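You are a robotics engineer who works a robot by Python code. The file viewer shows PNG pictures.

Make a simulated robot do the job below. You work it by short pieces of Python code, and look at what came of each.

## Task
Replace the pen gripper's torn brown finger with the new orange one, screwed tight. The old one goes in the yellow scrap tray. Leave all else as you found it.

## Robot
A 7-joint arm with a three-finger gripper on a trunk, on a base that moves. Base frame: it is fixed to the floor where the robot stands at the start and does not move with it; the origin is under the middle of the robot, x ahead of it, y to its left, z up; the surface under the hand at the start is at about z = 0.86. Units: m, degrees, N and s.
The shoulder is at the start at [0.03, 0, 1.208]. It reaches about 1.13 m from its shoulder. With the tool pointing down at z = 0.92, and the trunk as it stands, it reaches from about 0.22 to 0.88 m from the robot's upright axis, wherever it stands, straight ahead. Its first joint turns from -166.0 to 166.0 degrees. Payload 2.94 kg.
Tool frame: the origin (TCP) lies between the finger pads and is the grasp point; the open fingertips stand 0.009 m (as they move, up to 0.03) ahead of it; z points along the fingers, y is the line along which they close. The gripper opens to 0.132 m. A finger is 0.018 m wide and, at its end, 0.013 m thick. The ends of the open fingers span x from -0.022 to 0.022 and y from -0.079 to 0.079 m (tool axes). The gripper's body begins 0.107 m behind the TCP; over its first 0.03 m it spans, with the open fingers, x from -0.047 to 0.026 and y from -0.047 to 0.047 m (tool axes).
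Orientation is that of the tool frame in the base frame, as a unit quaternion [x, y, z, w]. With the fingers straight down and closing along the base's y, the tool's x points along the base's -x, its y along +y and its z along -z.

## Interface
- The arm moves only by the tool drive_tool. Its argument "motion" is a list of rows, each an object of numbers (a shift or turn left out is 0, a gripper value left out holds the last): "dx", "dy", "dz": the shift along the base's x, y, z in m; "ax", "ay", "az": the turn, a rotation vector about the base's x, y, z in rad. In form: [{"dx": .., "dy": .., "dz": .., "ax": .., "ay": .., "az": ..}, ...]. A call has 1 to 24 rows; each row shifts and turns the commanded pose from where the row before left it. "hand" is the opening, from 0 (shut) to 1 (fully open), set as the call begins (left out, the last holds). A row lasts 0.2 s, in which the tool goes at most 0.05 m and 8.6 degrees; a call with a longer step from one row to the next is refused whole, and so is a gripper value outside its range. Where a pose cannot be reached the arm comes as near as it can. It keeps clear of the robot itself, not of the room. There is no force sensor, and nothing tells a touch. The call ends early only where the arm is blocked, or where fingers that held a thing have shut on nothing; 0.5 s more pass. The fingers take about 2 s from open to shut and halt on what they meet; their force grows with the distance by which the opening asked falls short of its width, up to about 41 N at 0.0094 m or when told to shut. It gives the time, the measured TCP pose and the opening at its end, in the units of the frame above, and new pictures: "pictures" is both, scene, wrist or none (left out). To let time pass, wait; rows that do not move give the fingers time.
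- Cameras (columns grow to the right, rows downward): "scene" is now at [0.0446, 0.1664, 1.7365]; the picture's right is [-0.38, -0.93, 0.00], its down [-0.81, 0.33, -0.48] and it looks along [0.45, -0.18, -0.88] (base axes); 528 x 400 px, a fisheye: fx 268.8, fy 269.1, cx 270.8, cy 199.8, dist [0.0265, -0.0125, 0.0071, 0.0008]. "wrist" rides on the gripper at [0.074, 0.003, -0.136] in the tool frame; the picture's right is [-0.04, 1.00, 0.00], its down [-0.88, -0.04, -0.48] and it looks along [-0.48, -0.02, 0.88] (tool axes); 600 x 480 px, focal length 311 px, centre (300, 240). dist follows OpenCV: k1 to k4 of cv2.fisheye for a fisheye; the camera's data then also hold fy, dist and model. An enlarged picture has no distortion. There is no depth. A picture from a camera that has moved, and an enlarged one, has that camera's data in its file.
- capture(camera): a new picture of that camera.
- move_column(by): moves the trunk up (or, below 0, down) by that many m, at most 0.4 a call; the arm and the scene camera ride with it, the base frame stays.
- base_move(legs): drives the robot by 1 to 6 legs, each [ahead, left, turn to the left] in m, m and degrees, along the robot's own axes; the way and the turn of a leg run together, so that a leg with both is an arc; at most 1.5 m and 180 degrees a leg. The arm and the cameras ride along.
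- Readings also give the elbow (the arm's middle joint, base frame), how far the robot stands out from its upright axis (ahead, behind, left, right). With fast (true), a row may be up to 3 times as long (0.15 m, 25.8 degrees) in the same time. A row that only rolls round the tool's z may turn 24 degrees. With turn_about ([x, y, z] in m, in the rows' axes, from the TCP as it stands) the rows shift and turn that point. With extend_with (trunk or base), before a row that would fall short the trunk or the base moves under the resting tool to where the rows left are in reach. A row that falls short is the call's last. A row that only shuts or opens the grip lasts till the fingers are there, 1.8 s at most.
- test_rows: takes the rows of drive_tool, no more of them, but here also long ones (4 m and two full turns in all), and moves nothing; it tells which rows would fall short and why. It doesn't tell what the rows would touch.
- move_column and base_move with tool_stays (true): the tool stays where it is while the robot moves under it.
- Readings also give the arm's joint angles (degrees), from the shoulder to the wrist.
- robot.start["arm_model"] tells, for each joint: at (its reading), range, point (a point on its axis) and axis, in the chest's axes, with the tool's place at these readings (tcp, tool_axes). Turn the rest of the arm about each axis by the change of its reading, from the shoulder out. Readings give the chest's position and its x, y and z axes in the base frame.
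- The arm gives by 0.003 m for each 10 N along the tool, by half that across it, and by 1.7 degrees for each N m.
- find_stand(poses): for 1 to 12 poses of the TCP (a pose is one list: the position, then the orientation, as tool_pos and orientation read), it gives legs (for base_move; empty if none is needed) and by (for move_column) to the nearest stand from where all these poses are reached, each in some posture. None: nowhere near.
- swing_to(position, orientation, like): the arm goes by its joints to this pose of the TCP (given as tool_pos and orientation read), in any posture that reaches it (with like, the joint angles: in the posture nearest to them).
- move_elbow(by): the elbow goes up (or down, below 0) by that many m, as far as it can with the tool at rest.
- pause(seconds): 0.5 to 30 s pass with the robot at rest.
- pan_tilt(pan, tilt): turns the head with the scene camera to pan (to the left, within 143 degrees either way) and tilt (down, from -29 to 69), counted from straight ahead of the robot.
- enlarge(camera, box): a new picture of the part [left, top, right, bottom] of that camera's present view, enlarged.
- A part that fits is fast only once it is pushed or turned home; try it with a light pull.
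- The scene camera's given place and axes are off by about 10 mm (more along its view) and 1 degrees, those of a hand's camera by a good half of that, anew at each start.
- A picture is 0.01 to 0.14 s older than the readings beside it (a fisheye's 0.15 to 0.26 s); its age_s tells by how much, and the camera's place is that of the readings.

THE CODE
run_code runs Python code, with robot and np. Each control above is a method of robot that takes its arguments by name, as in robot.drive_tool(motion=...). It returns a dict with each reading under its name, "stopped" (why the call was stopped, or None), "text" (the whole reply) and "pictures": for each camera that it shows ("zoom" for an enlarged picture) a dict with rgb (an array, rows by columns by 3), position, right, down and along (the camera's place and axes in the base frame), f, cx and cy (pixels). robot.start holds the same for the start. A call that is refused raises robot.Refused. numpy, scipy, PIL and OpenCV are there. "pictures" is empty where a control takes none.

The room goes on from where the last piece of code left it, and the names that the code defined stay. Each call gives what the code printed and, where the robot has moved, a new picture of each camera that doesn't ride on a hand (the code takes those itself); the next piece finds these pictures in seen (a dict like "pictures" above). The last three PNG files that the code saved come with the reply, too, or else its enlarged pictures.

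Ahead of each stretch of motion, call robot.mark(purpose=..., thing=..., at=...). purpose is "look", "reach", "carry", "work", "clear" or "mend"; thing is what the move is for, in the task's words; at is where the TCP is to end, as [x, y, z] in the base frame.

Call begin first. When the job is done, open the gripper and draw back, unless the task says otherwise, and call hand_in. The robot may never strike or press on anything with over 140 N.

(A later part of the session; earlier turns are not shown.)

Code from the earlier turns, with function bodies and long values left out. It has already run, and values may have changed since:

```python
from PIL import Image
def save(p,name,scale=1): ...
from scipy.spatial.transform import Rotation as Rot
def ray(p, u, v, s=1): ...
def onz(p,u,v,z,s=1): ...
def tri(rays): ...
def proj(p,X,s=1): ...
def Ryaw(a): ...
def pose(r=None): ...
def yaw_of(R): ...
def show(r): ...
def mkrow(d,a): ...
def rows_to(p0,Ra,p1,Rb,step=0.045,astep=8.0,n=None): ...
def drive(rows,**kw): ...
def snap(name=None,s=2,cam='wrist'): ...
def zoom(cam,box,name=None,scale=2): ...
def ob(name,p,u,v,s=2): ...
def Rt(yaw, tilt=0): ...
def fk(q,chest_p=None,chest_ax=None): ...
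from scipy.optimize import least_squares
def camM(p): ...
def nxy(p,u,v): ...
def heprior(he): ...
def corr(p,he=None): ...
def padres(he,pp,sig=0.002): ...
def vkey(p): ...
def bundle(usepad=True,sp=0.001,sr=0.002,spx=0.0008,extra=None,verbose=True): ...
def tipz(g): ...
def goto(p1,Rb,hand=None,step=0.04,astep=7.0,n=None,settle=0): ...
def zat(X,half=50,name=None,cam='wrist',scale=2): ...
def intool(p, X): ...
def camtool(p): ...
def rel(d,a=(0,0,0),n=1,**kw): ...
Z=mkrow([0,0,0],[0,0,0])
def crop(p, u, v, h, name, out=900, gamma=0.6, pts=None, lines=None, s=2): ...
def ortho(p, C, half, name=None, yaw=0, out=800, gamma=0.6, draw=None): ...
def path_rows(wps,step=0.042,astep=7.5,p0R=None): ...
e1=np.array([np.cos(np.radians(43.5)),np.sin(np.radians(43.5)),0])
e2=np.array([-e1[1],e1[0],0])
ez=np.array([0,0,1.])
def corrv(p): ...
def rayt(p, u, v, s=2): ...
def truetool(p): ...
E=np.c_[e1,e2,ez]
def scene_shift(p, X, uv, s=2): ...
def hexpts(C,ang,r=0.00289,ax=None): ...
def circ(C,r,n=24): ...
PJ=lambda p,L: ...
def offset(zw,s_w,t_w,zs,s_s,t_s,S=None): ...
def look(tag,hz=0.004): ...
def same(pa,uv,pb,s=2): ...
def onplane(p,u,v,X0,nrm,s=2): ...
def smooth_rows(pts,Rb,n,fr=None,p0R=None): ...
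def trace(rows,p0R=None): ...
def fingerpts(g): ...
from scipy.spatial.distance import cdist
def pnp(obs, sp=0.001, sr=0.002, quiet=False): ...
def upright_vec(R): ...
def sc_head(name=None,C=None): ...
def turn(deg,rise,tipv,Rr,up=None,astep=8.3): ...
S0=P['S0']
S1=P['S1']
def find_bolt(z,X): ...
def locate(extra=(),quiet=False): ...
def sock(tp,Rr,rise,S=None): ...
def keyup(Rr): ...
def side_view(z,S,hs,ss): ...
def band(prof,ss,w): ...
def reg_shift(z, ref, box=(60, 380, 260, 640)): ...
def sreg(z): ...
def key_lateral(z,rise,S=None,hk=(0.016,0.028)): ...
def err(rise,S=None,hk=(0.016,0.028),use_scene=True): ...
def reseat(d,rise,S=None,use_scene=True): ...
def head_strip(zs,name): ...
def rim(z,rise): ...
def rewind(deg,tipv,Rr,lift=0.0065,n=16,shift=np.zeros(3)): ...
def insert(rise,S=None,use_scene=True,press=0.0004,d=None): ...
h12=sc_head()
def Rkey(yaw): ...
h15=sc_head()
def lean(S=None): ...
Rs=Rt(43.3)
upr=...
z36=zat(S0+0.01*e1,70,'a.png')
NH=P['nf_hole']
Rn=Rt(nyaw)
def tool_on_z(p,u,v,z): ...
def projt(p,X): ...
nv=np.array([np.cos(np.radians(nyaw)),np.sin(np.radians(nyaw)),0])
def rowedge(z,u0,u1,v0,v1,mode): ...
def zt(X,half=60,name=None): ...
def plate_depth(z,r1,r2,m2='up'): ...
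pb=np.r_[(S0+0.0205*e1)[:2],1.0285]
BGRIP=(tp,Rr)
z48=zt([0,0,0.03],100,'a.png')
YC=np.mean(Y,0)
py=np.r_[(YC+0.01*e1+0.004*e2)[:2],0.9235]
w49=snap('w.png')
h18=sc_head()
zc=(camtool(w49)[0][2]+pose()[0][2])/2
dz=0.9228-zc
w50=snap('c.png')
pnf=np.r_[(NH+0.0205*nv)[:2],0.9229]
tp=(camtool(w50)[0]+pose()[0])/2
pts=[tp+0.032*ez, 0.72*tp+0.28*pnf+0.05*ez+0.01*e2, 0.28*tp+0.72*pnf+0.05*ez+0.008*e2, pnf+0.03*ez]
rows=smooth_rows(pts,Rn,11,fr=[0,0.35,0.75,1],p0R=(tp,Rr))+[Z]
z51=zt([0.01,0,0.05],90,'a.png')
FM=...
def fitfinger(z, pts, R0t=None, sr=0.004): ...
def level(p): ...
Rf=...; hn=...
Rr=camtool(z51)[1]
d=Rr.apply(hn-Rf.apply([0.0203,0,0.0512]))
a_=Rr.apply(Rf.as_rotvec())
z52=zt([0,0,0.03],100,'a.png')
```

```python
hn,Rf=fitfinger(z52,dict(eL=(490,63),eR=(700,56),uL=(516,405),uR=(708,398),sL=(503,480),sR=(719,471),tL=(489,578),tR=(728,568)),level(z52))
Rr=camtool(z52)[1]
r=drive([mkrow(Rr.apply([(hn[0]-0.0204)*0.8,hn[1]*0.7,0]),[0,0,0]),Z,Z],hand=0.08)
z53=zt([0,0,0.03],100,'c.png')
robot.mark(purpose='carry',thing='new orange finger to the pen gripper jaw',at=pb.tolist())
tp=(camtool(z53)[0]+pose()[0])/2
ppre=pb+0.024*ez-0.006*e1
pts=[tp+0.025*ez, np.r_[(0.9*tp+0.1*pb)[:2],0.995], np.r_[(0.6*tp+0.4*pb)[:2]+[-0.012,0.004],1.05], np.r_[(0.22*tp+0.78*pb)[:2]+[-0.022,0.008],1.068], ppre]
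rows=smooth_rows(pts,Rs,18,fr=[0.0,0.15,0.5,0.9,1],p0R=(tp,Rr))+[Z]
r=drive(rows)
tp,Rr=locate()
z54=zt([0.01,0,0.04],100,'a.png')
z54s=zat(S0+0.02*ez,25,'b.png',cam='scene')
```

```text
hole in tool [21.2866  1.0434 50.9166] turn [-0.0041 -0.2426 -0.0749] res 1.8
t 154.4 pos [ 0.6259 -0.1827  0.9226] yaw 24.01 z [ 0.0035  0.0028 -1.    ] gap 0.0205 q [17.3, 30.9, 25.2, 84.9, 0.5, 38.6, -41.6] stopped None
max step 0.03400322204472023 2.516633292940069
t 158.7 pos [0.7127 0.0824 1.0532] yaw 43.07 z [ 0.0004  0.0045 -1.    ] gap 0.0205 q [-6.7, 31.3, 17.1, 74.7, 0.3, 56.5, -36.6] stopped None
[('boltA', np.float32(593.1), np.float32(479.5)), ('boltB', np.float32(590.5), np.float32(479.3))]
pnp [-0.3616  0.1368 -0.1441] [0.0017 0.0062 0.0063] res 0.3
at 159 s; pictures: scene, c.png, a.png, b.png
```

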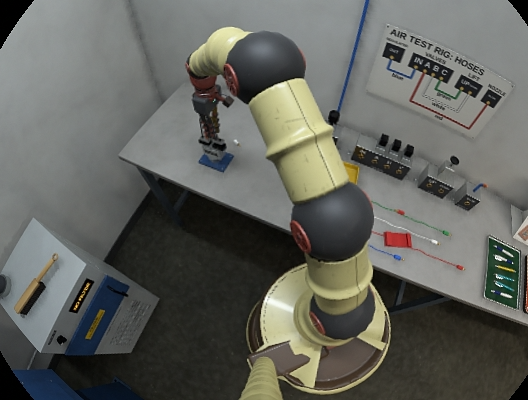

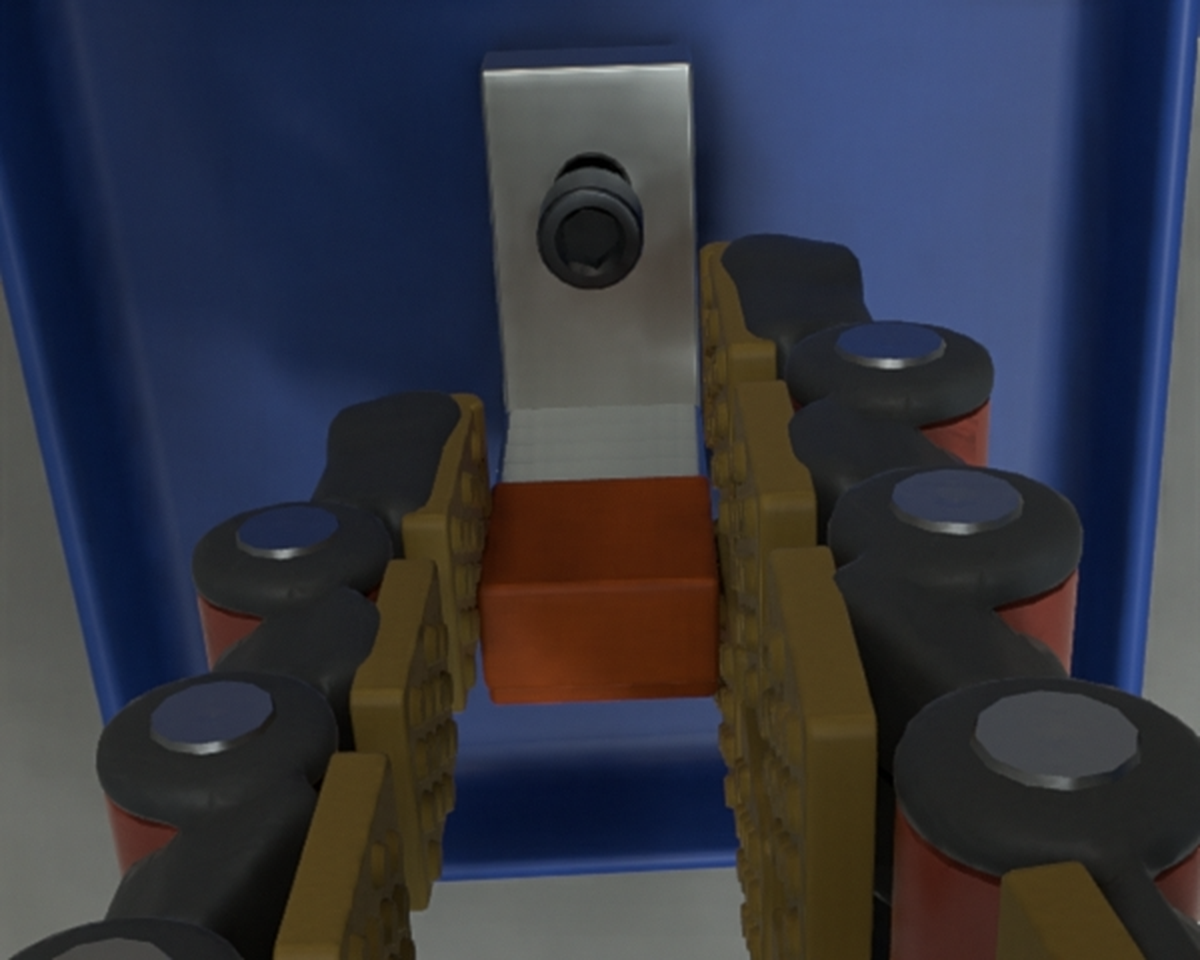

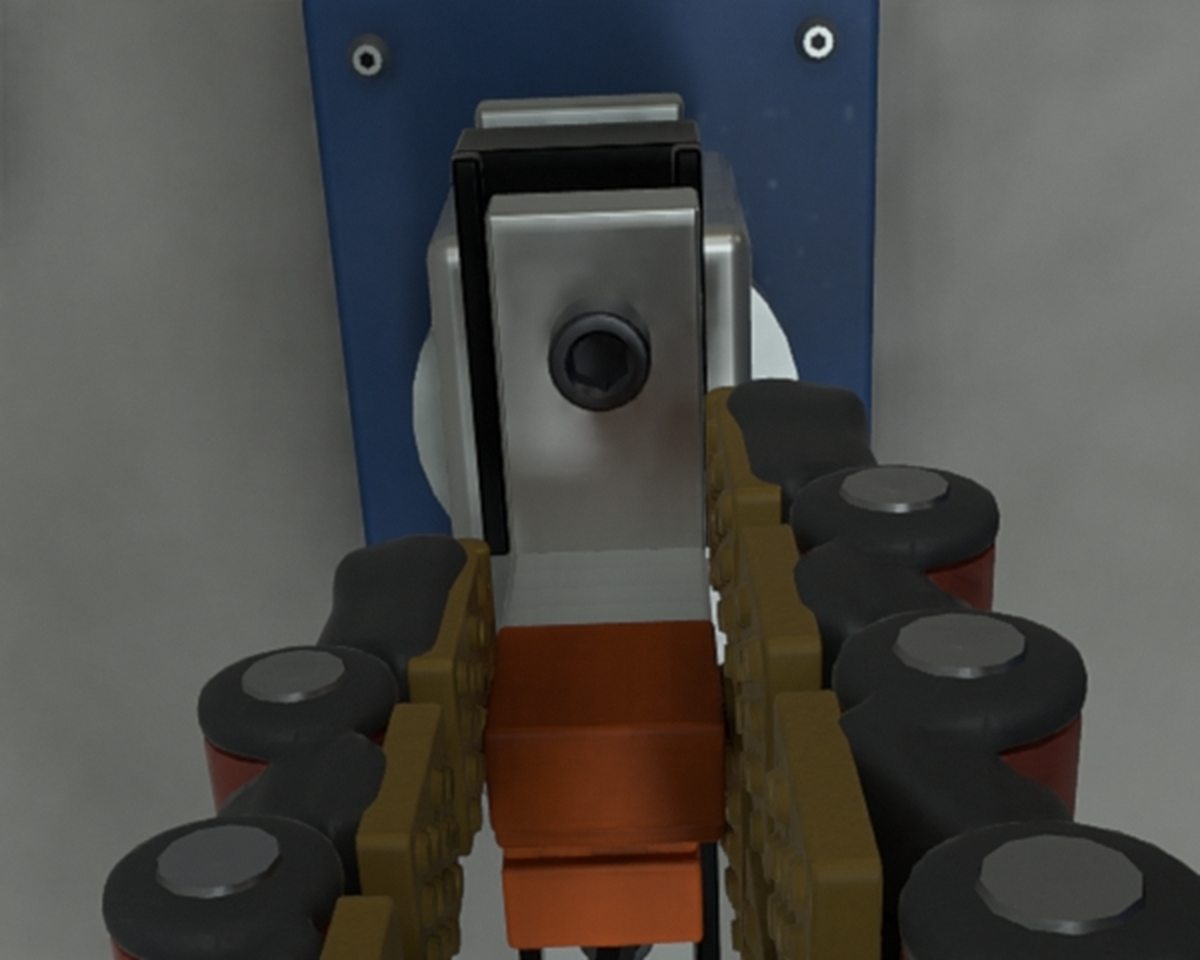

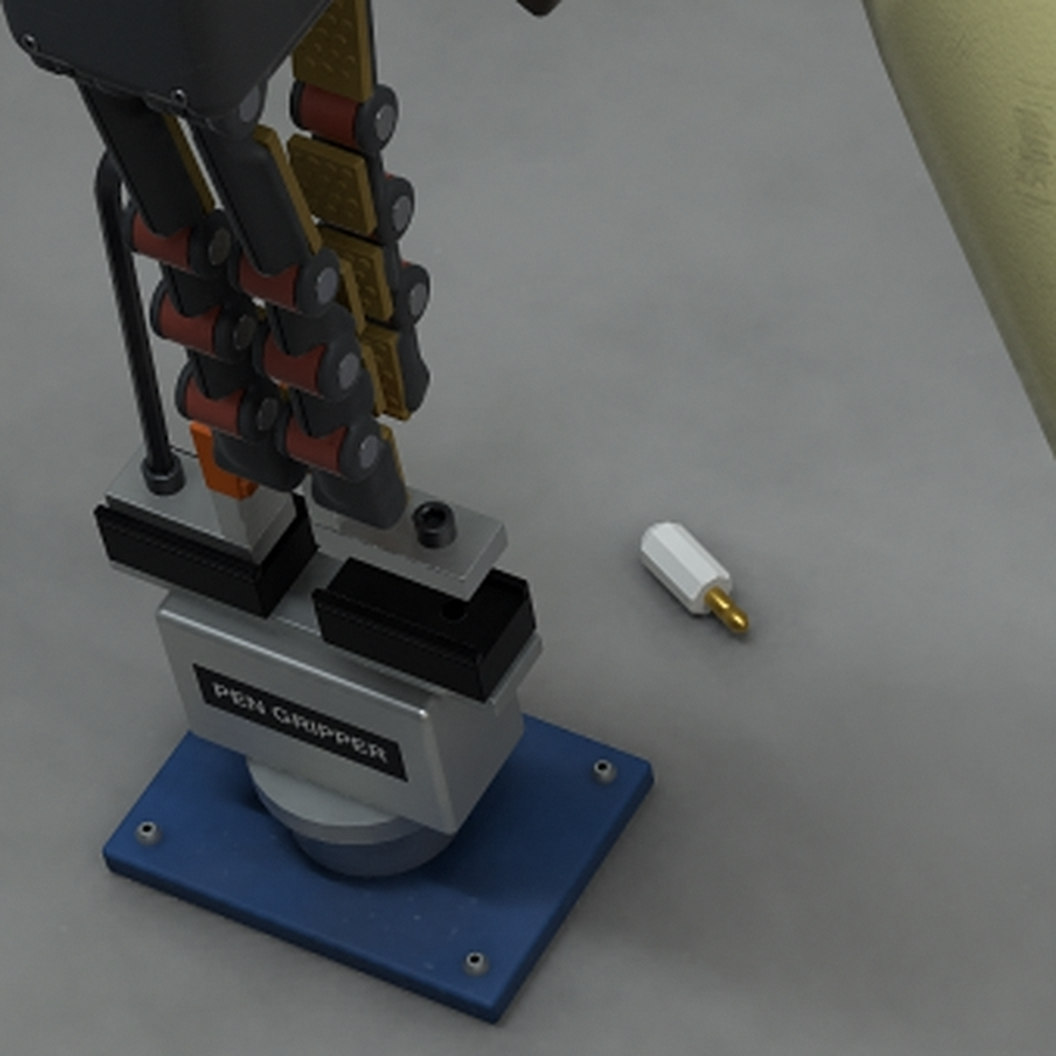

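```python
hn,Rf=fitfinger(z54,dict(eL=(487,216),eR=(697,208),uL=(514,554),uR=(707,547),sL=(500,629),sR=(714,621),tL=(486,729),tR=(724,720)),level(z52))
Rtar=Ryaw(43.2); HT=S0-0.006*ez
def ferr(tp,Rr):
    d=HT-(tp+Rr.apply(hn)); a=(Rtar*(Rr*Rf).inv()).as_rotvec(); print('to go (e1,e2,z) mm',d@E*1e3,'turn',np.degrees(a@E)); return d,a
d,a_=ferr(tp,Rr); d[2]+=0.007
r=drive([mkrow(np.r_[d[:2]*0.7,d[2]*0.4],a_),mkrow(np.r_[d[:2]*0.3,d[2]*0.4],[0,0,0]),mkrow([0,0,d[2]*0.2],[0,0,0]),Z],turn_about=Rr.apply(hn).tolist())
tp,Rr=locate(); d,a_=ferr(tp,Rr)
z55=zt([0.018,0,0.05],60,'a.png')
h19=sc_head(); crop(h19,420,570,170,'b.png')
```

```text
hole in tool [20.4895  0.1684 51.3944] turn [-0.0206 -0.095  -0.0833] res 1.5
to go (e1,e2,z) mm [  2.0657  -2.0884 -23.8722] turn [-0.1692  0.0684 -0.0328]
t 160.5 pos [0.716  0.0801 1.0343] yaw 43.18 z [ 0.0078 -0.0034 -1.    ] gap 0.0205 q [-6.6, 32.3, 17.8, 74.5, 0.0, 54.7, -36.5] stopped None
[('boltA', np.float32(597.7), np.float32(494.3)), ('boltB', np.float32(592.1), np.float32(494.7))]
pnp [-0.8377 -0.1343 -0.2694] [-0.003   0.014   0.0054] res 0.3
to go (e1,e2,z) mm [ 2.6002  1.0575 -6.1574] turn [ 0.2566  0.1598 -0.0664]
at 161 s; pictures: scene, a.png, b.png
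```

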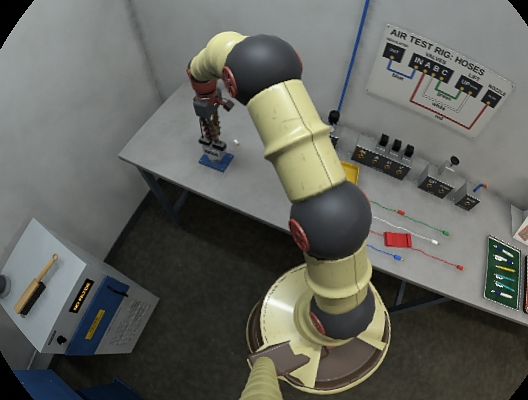

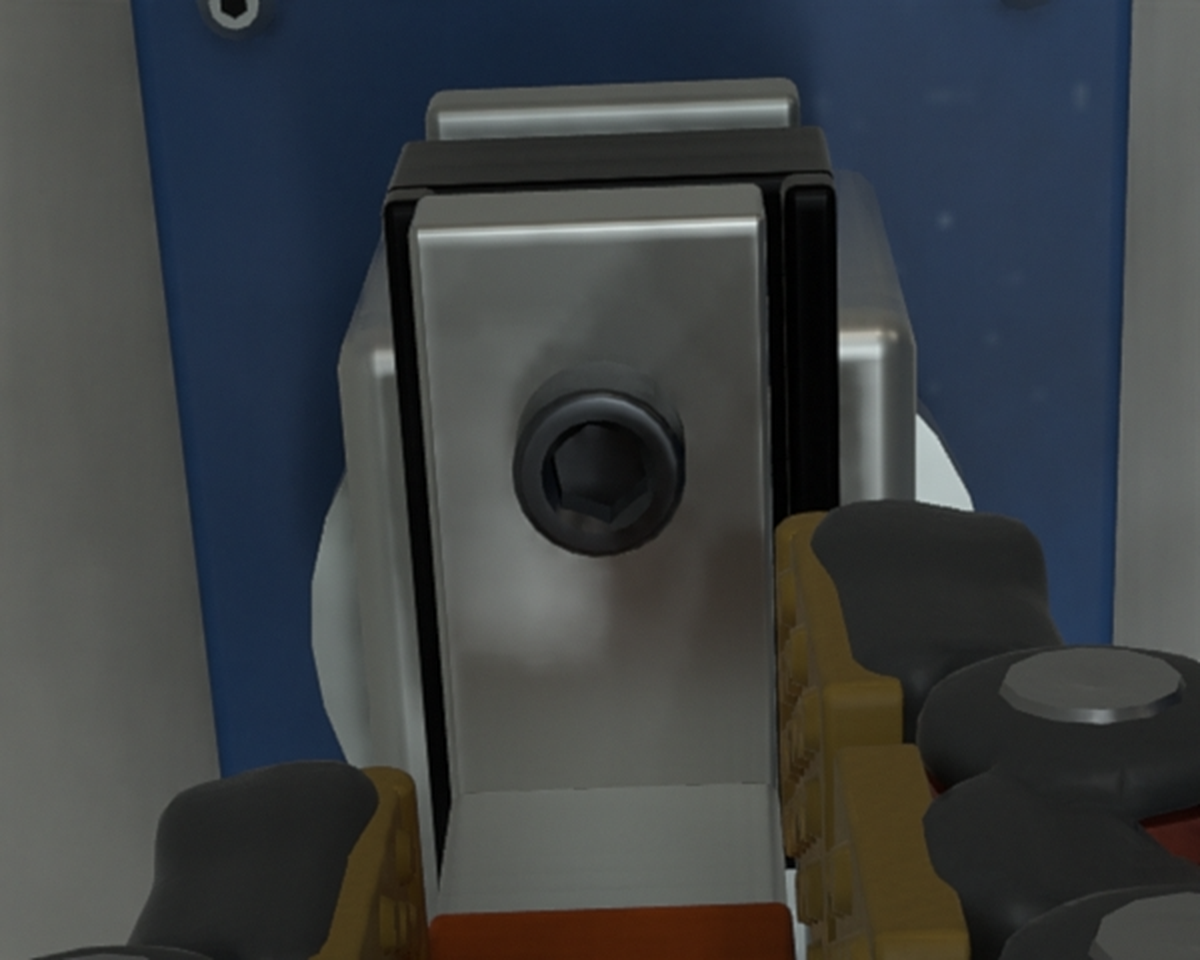

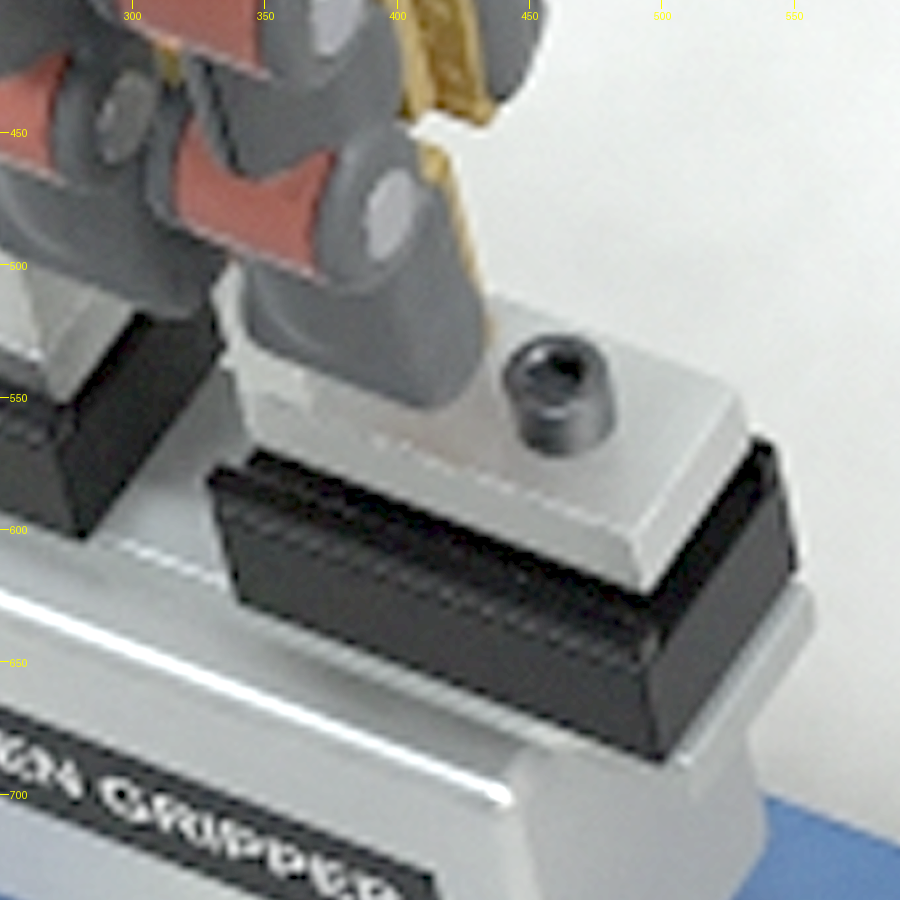

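```python
r=drive([mkrow(np.r_[d[:2]*0.45,0],a_*0.3)]*2+[Z],turn_about=Rr.apply(hn).tolist())
tp,Rr=locate(); d,a_=ferr(tp,Rr)
z56=zt([0.018,0,0.05],60,'a.png')
```

```text
t 161.2 pos [0.7175 0.0827 1.0356] yaw 43.07 z [ 0.0071 -0.0015 -1.    ] gap 0.0205 q [-6.8, 32.6, 17.6, 74.2, -0.1, 54.9, -36.3] stopped None
[('boltA', np.float32(596.1), np.float32(458.8)), ('boltB', np.float32(586.7), np.float32(459.9))]
pnp [ 0.4697  1.2615 -0.3655] [ 0.0196 -0.0077  0.0101] res 0.5
to go (e1,e2,z) mm [ 0.3654  0.9557 -6.7146] turn [0.2403 0.2176 0.0064]
at 161 s; pictures: scene, a.png
```

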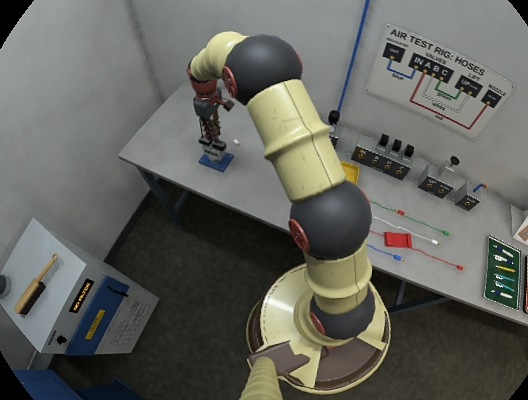

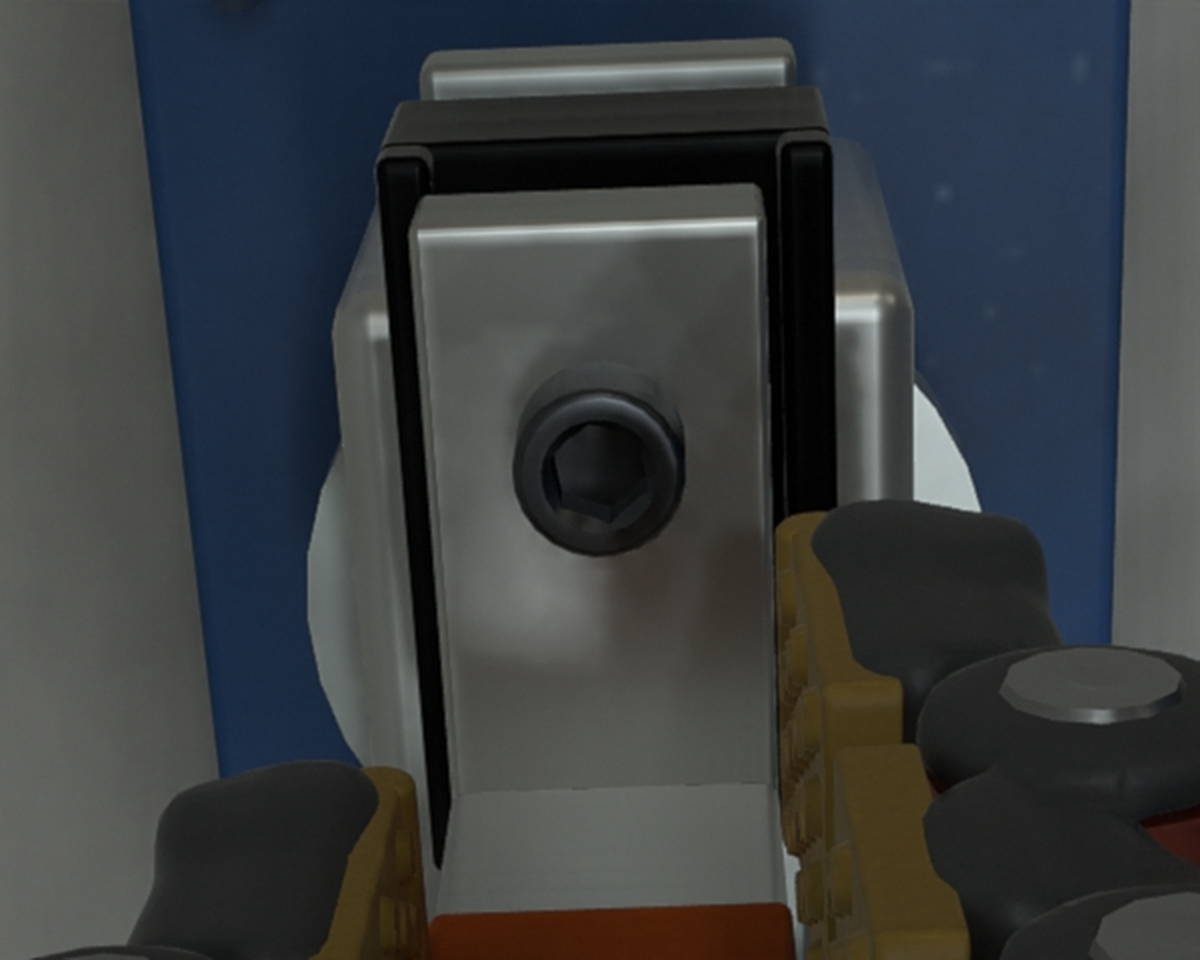

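```python
r=drive([mkrow(0.0002*e1+0.0007*e2-0.001*ez,[0,0,0]),mkrow(-0.0015*ez,[0,0,0]),mkrow(-0.001*ez,[0,0,0]),mkrow(-0.0015*ez,[0,0,0])])
tp,Rr=locate(); d,a_=ferr(tp,Rr)
z57=zt([0.018,0,0.05],60,'a.png')
h20=sc_head(); crop(h20,420,570,170,'b.png')
```

```text
t 162.3 pos [0.7163 0.0828 1.0294] yaw 43.07 z [ 0.0071 -0.0015 -1.    ] gap 0.0205 q [-6.8, 32.7, 17.9, 74.4, 0.0, 54.3, -36.4] stopped None
[('boltA', np.float32(617.1), np.float32(494.0)), ('boltB', np.float32(616.5), np.float32(483.5))]
pnp [ 0.2791 -1.0427 -0.2831] [-0.0175 -0.0041 -0.0021] res 0.3
to go (e1,e2,z) mm [ 1.153   0.1545 -1.0385] turn [ 0.2544  0.2608 -0.104 ]
at 162 s; pictures: scene, a.png, b.png
```

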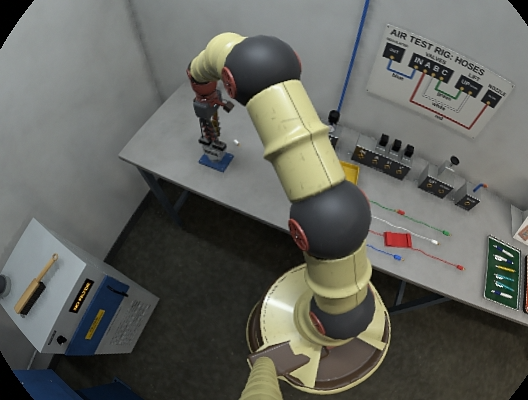

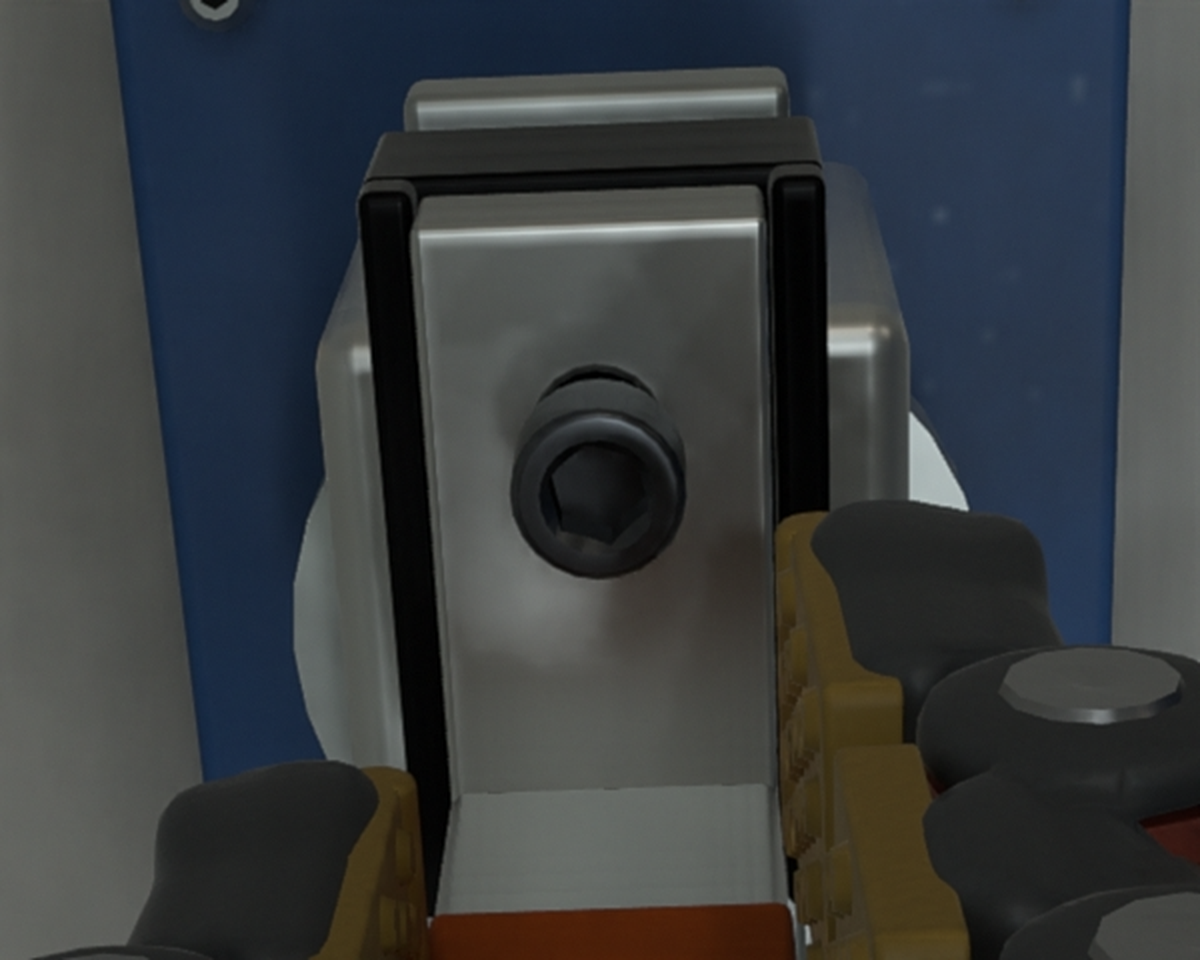

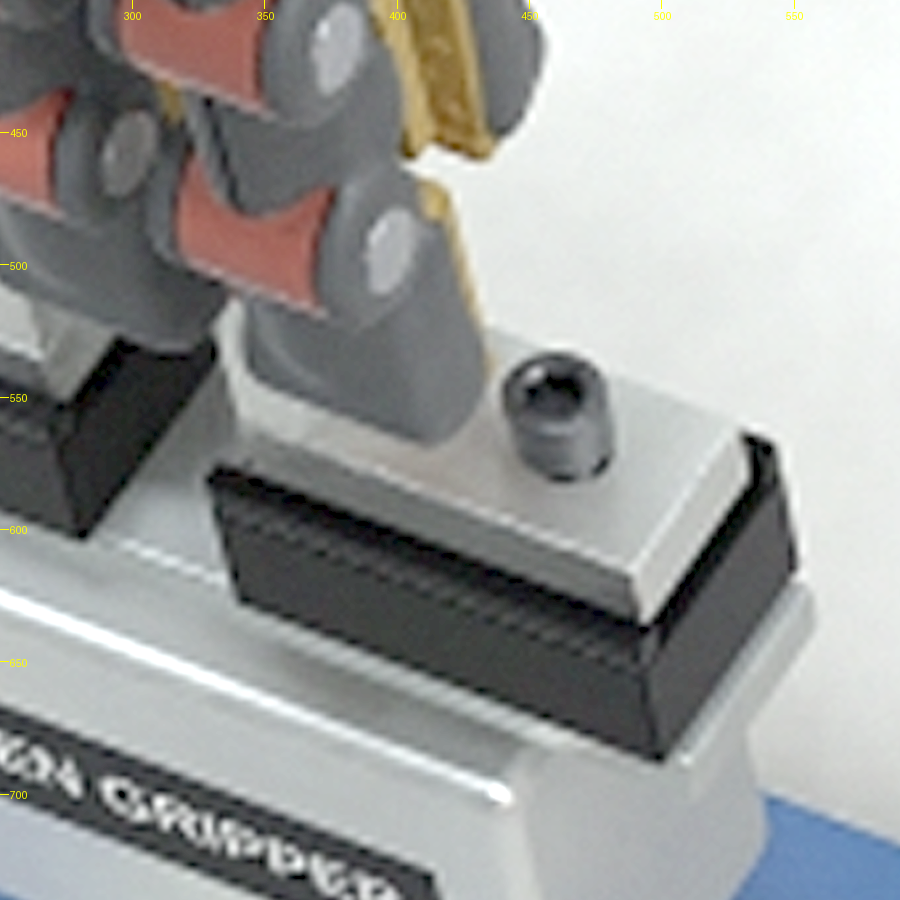

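```python
r=drive([mkrow(0.00105*e1+0.0001*e2,[0,0,0]),Z,mkrow(-0.001*ez,[0,0,0]),Z])
tp,Rr=locate(); d,a_=ferr(tp,Rr)
z58=zt([0.018,0,0.05],60,'a.png')
def topcmp(zs,name,h=-0.014,half=0.02,out=450):
    ims=[np.array(ortho(corrv(z),S0+h*ez,half,None,yaw=43.2-90,out=out,gamma=0.45)) for z in zs]; Image.fromarray(np.hstack(ims)).save(name)
topcmp([z48,z36,z58],'b.png')
h21=sc_head(); head_strip([h12,h15,h20,h21],'c.png')
```

```text
t 163.2 pos [0.7167 0.0833 1.0289] yaw 43.07 z [ 0.0019  0.0007 -1.    ] gap 0.0205 q [-6.8, 33.0, 17.8, 74.1, 0.0, 54.6, -36.3] stopped None
[('boltA', np.float32(588.3), np.float32(469.8)), ('boltB', np.float32(585.7), np.float32(471.7))]
pnp [-0.1061  0.7277 -0.2227] [0.0107 0.0015 0.0097] res 0.4
to go (e1,e2,z) mm [ 0.6419  0.109  -0.4706] turn [ 0.0841  0.029  -0.0101]
at 163 s; pictures: scene, a.png, b.png, c.png
```

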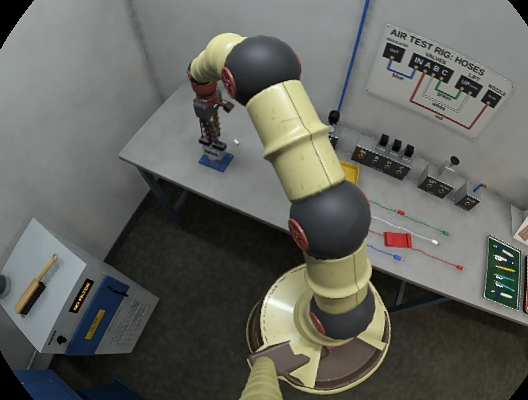

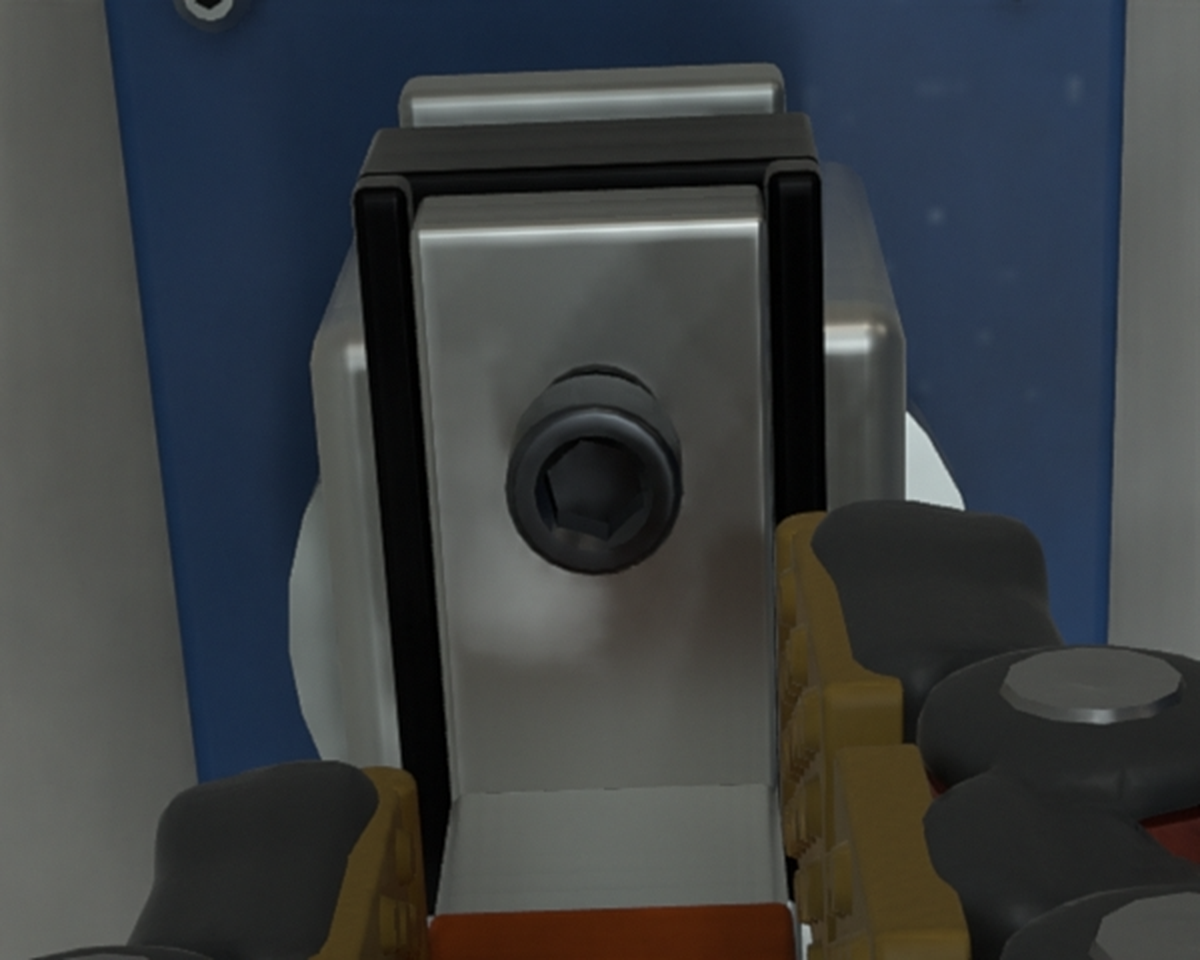

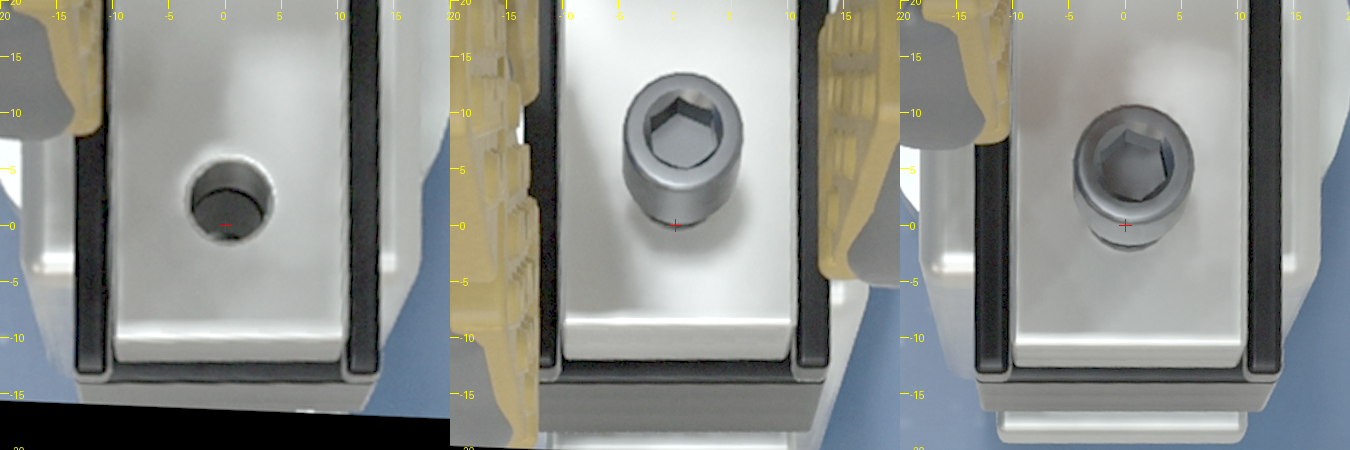

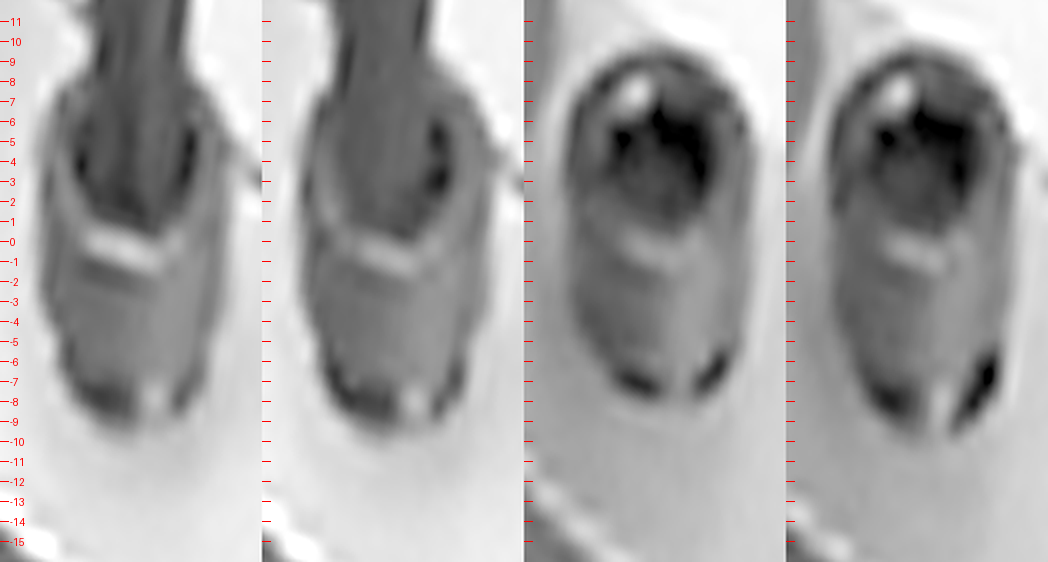

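```python
r=drive([mkrow(0.00055*e1,[0,0,0]),Z,mkrow(-0.0007*ez,[0,0,0]),Z])
tp,Rr=locate(); d,a_=ferr(tp,Rr)
z59=zt([0.018,0,0.05],60,'a.png')
topcmp([z48,z58,z59],'b.png')
h22=sc_head(); head_strip([h12,h15,h21,h22],'c.png')
```

```text
t 164.1 pos [0.7188 0.0829 1.029 ] yaw 43.28 z [-0.0019 -0.0007 -1.    ] gap 0.0205 q [-6.8, 33.5, 17.7, 73.6, 0.0, 55.0, -36.4] stopped None
[('boltA', np.float32(601.2), np.float32(472.6)), ('boltB', np.float32(609.2), np.float32(474.6))]
pnp [ 0.3552 -0.0316  0.054 ] [-0.0004 -0.0058 -0.0014] res 0.1
to go (e1,e2,z) mm [-0.2357  0.2815 -0.044 ] turn [ 0.0053 -0.0775 -0.1384]
at 164 s; pictures: scene, a.png, b.png, c.png
```

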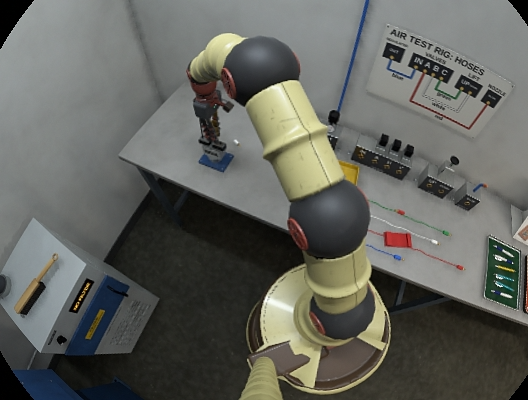

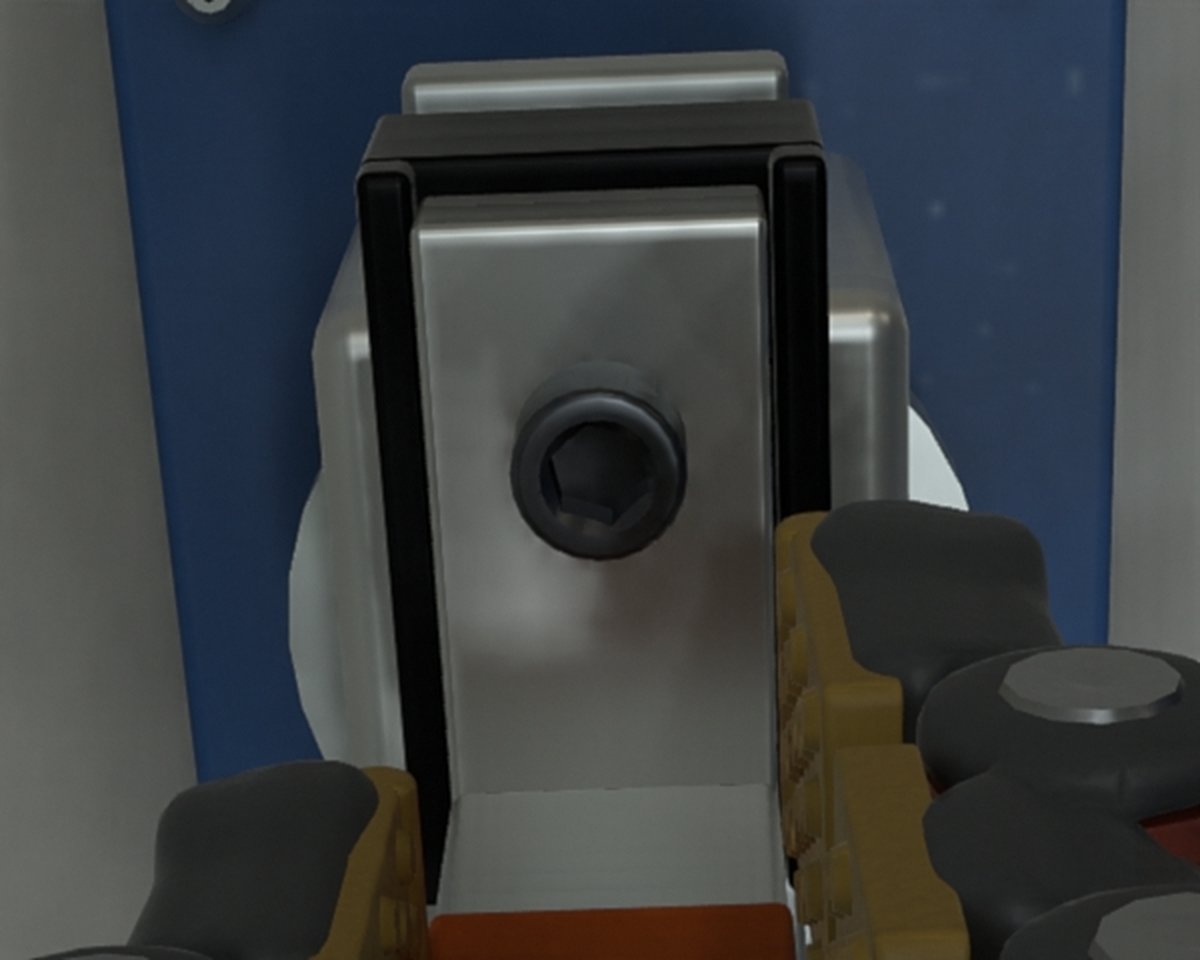

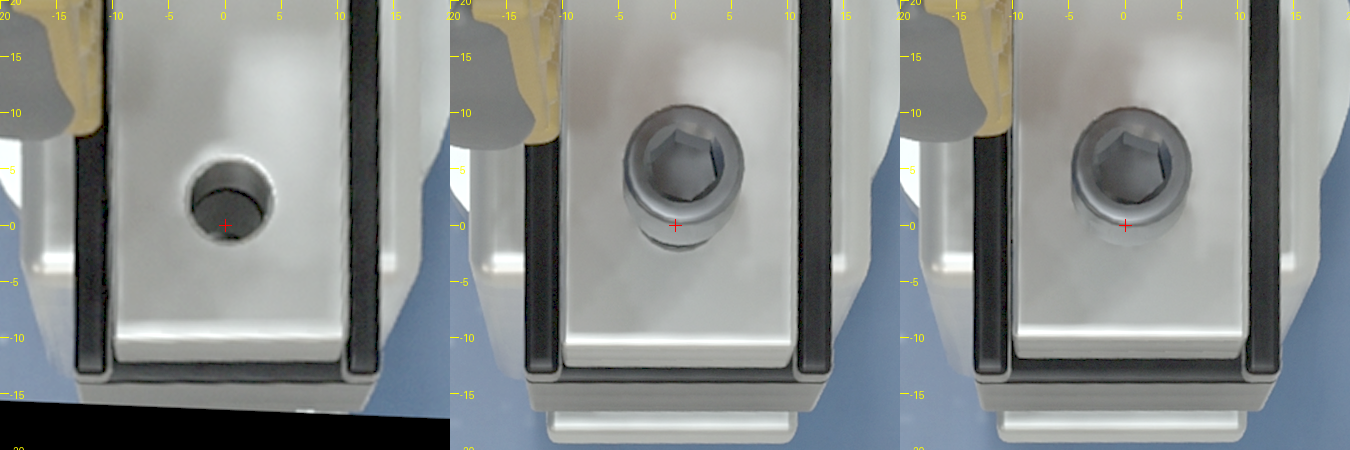

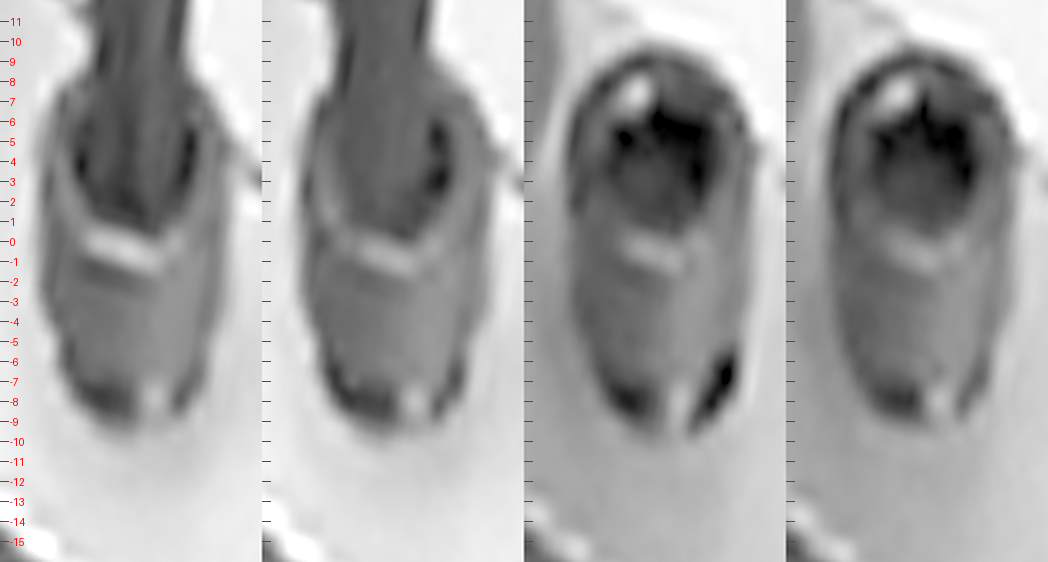

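```python
robot.mark(purpose='clear',thing='new orange finger on the jaw',at=(tp+0.03*ez).tolist())
r=drive([Z],hand=0.22)
tp,Rr=locate()
z60=zt([0.018,0,0.05],60,'c.png')
Rg2=Rt(-46.7,5.8); TIP2=np.array([0.013,0,0.1105]); pg2=S1-0.0033*ez-Rg2.apply(TIP2)
robot.mark(purpose='reach',thing='hex key standing in the other screw',at=pg2.tolist())
pts=[tp+0.03*ez, tp+0.07*ez-0.003*e1, np.r_[tp[:2],1.128]+0.012*e1, pg2+0.04*ez-0.018*e1, pg2-Rg2.apply([0,0,0.028])]
rows=smooth_rows(pts,Rg2,17,fr=[0.0,0.27,0.54,0.8,1],p0R=(tp,Rr))+[Z]
keyp=np.array([pg2+Rg2.apply(TIP2-[0,0,s]) for s in np.linspace(0,0.092,30)]+[pg2+Rg2.apply(TIP2+[-s,0,-0.092]) for s in np.linspace(0,0.033,12)])
cl=[round(cdist(p+R.apply(fingerpts(0.029)),keyp).min()*1e3) for p,R in trace(rows,(tp,Rr))]; print(cl)
print([round(cdist(p+R.apply(fingerpts(0.029)),upr).min()*1e3) for p,R in trace(rows,(tp,Rr))])
if min(cl)>12:
    r=drive(rows)
    tp,Rr=locate()
    z61=zat(S1+0.04*ez-0.01*e2,80,'a.png')
    z61b=zat(S0+0.008*e1,50,'b.png')
```

```text
t 165.1 pos [0.7187 0.0822 1.0282] yaw 43.18 z [ 0.0015  0.007  -1.    ] gap 0.0294 q [-6.6, 33.4, 17.8, 73.7, 0.5, 54.7, -36.8] stopped None
[('boltA', np.float32(605.5), np.float32(475.8)), ('boltB', np.float32(606.6), np.float32(466.5))]
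pnp [ 0.6053 -0.0199 -0.017 ] [-0.001  -0.0103  0.0047] res 0.3
max step 0.012578419798415473 9.325959043114247
[40, 40, 41, 41, 40, 39, 38, 35, 34, 33, 28, 27, 28, 29, 26, 24, 22, 22]
[3, 3, 9, 19, 31, 43, 54, 65, 76, 82, 82, 82, 83, 83, 81, 77, 71, 71]
Traceback (most recent call last):
  File "code81", line 14, in <module>
    r=drive(rows)
  File "code6", line 19, in drive
    r=robot.drive_tool(motion=rows,**kw); state['r']=r; show(r); return r
Refused: row 6 steps farther than a row can; nothing moved
at 165 s; pictures: scene, c.png
```

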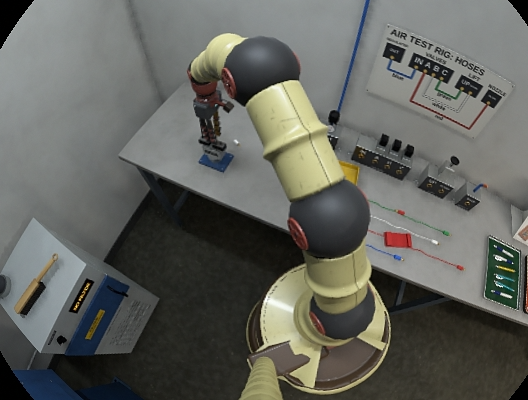

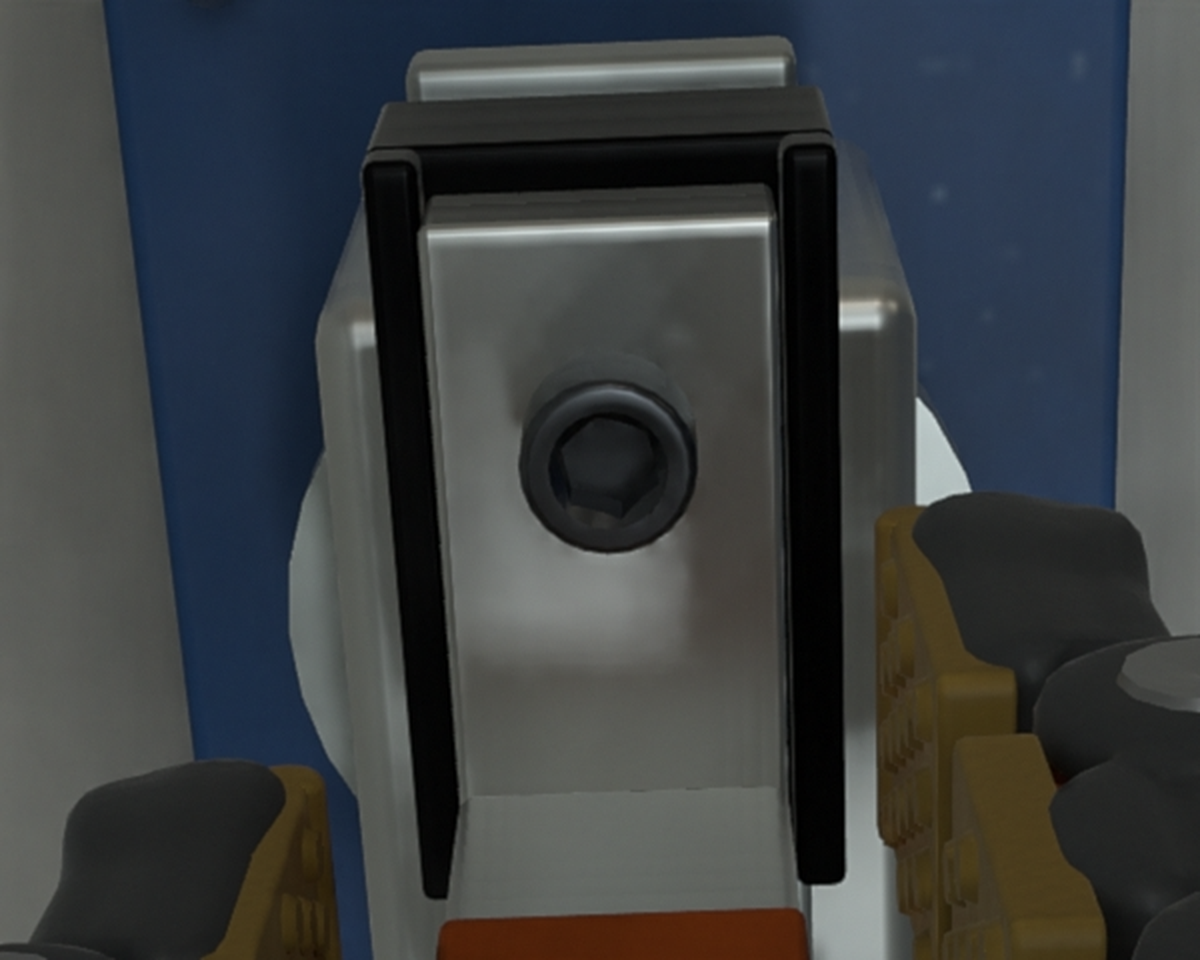

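```python
topcmp([z48,z59,z60],'c.png')
rows=smooth_rows(pts,Rg2,19,fr=[0.0,0.25,0.52,0.79,1],p0R=(tp,Rr))+[Z]
r=drive(rows)
tp,Rr=locate()
z61=zat(S1+0.04*ez-0.01*e2,80,'a.png')
z61b=zat(S0+0.008*e1,50,'b.png')
```

```text
max step 0.011802340141387159 7.785486883172414
t 169.4 pos [0.777  0.1048 1.1165] yaw -46.47 z [-0.0702  0.0693 -0.9951] gap 0.0294 q [-6.4, 43.8, 8.2, 55.7, 4.5, 75.6, 51.6] stopped None
[('boltA', np.float32(600.1), np.float32(483.0)), ('boltC', np.float32(596.6), np.float32(483.2)), ('boltD', np.float32(603.0), np.float32(489.0))]
pnp [-0.1997  0.1939 -0.2999] [ 0.0051  0.0046 -0.0264] res 1.0
at 169 s; pictures: scene, c.png, a.png, b.png
```

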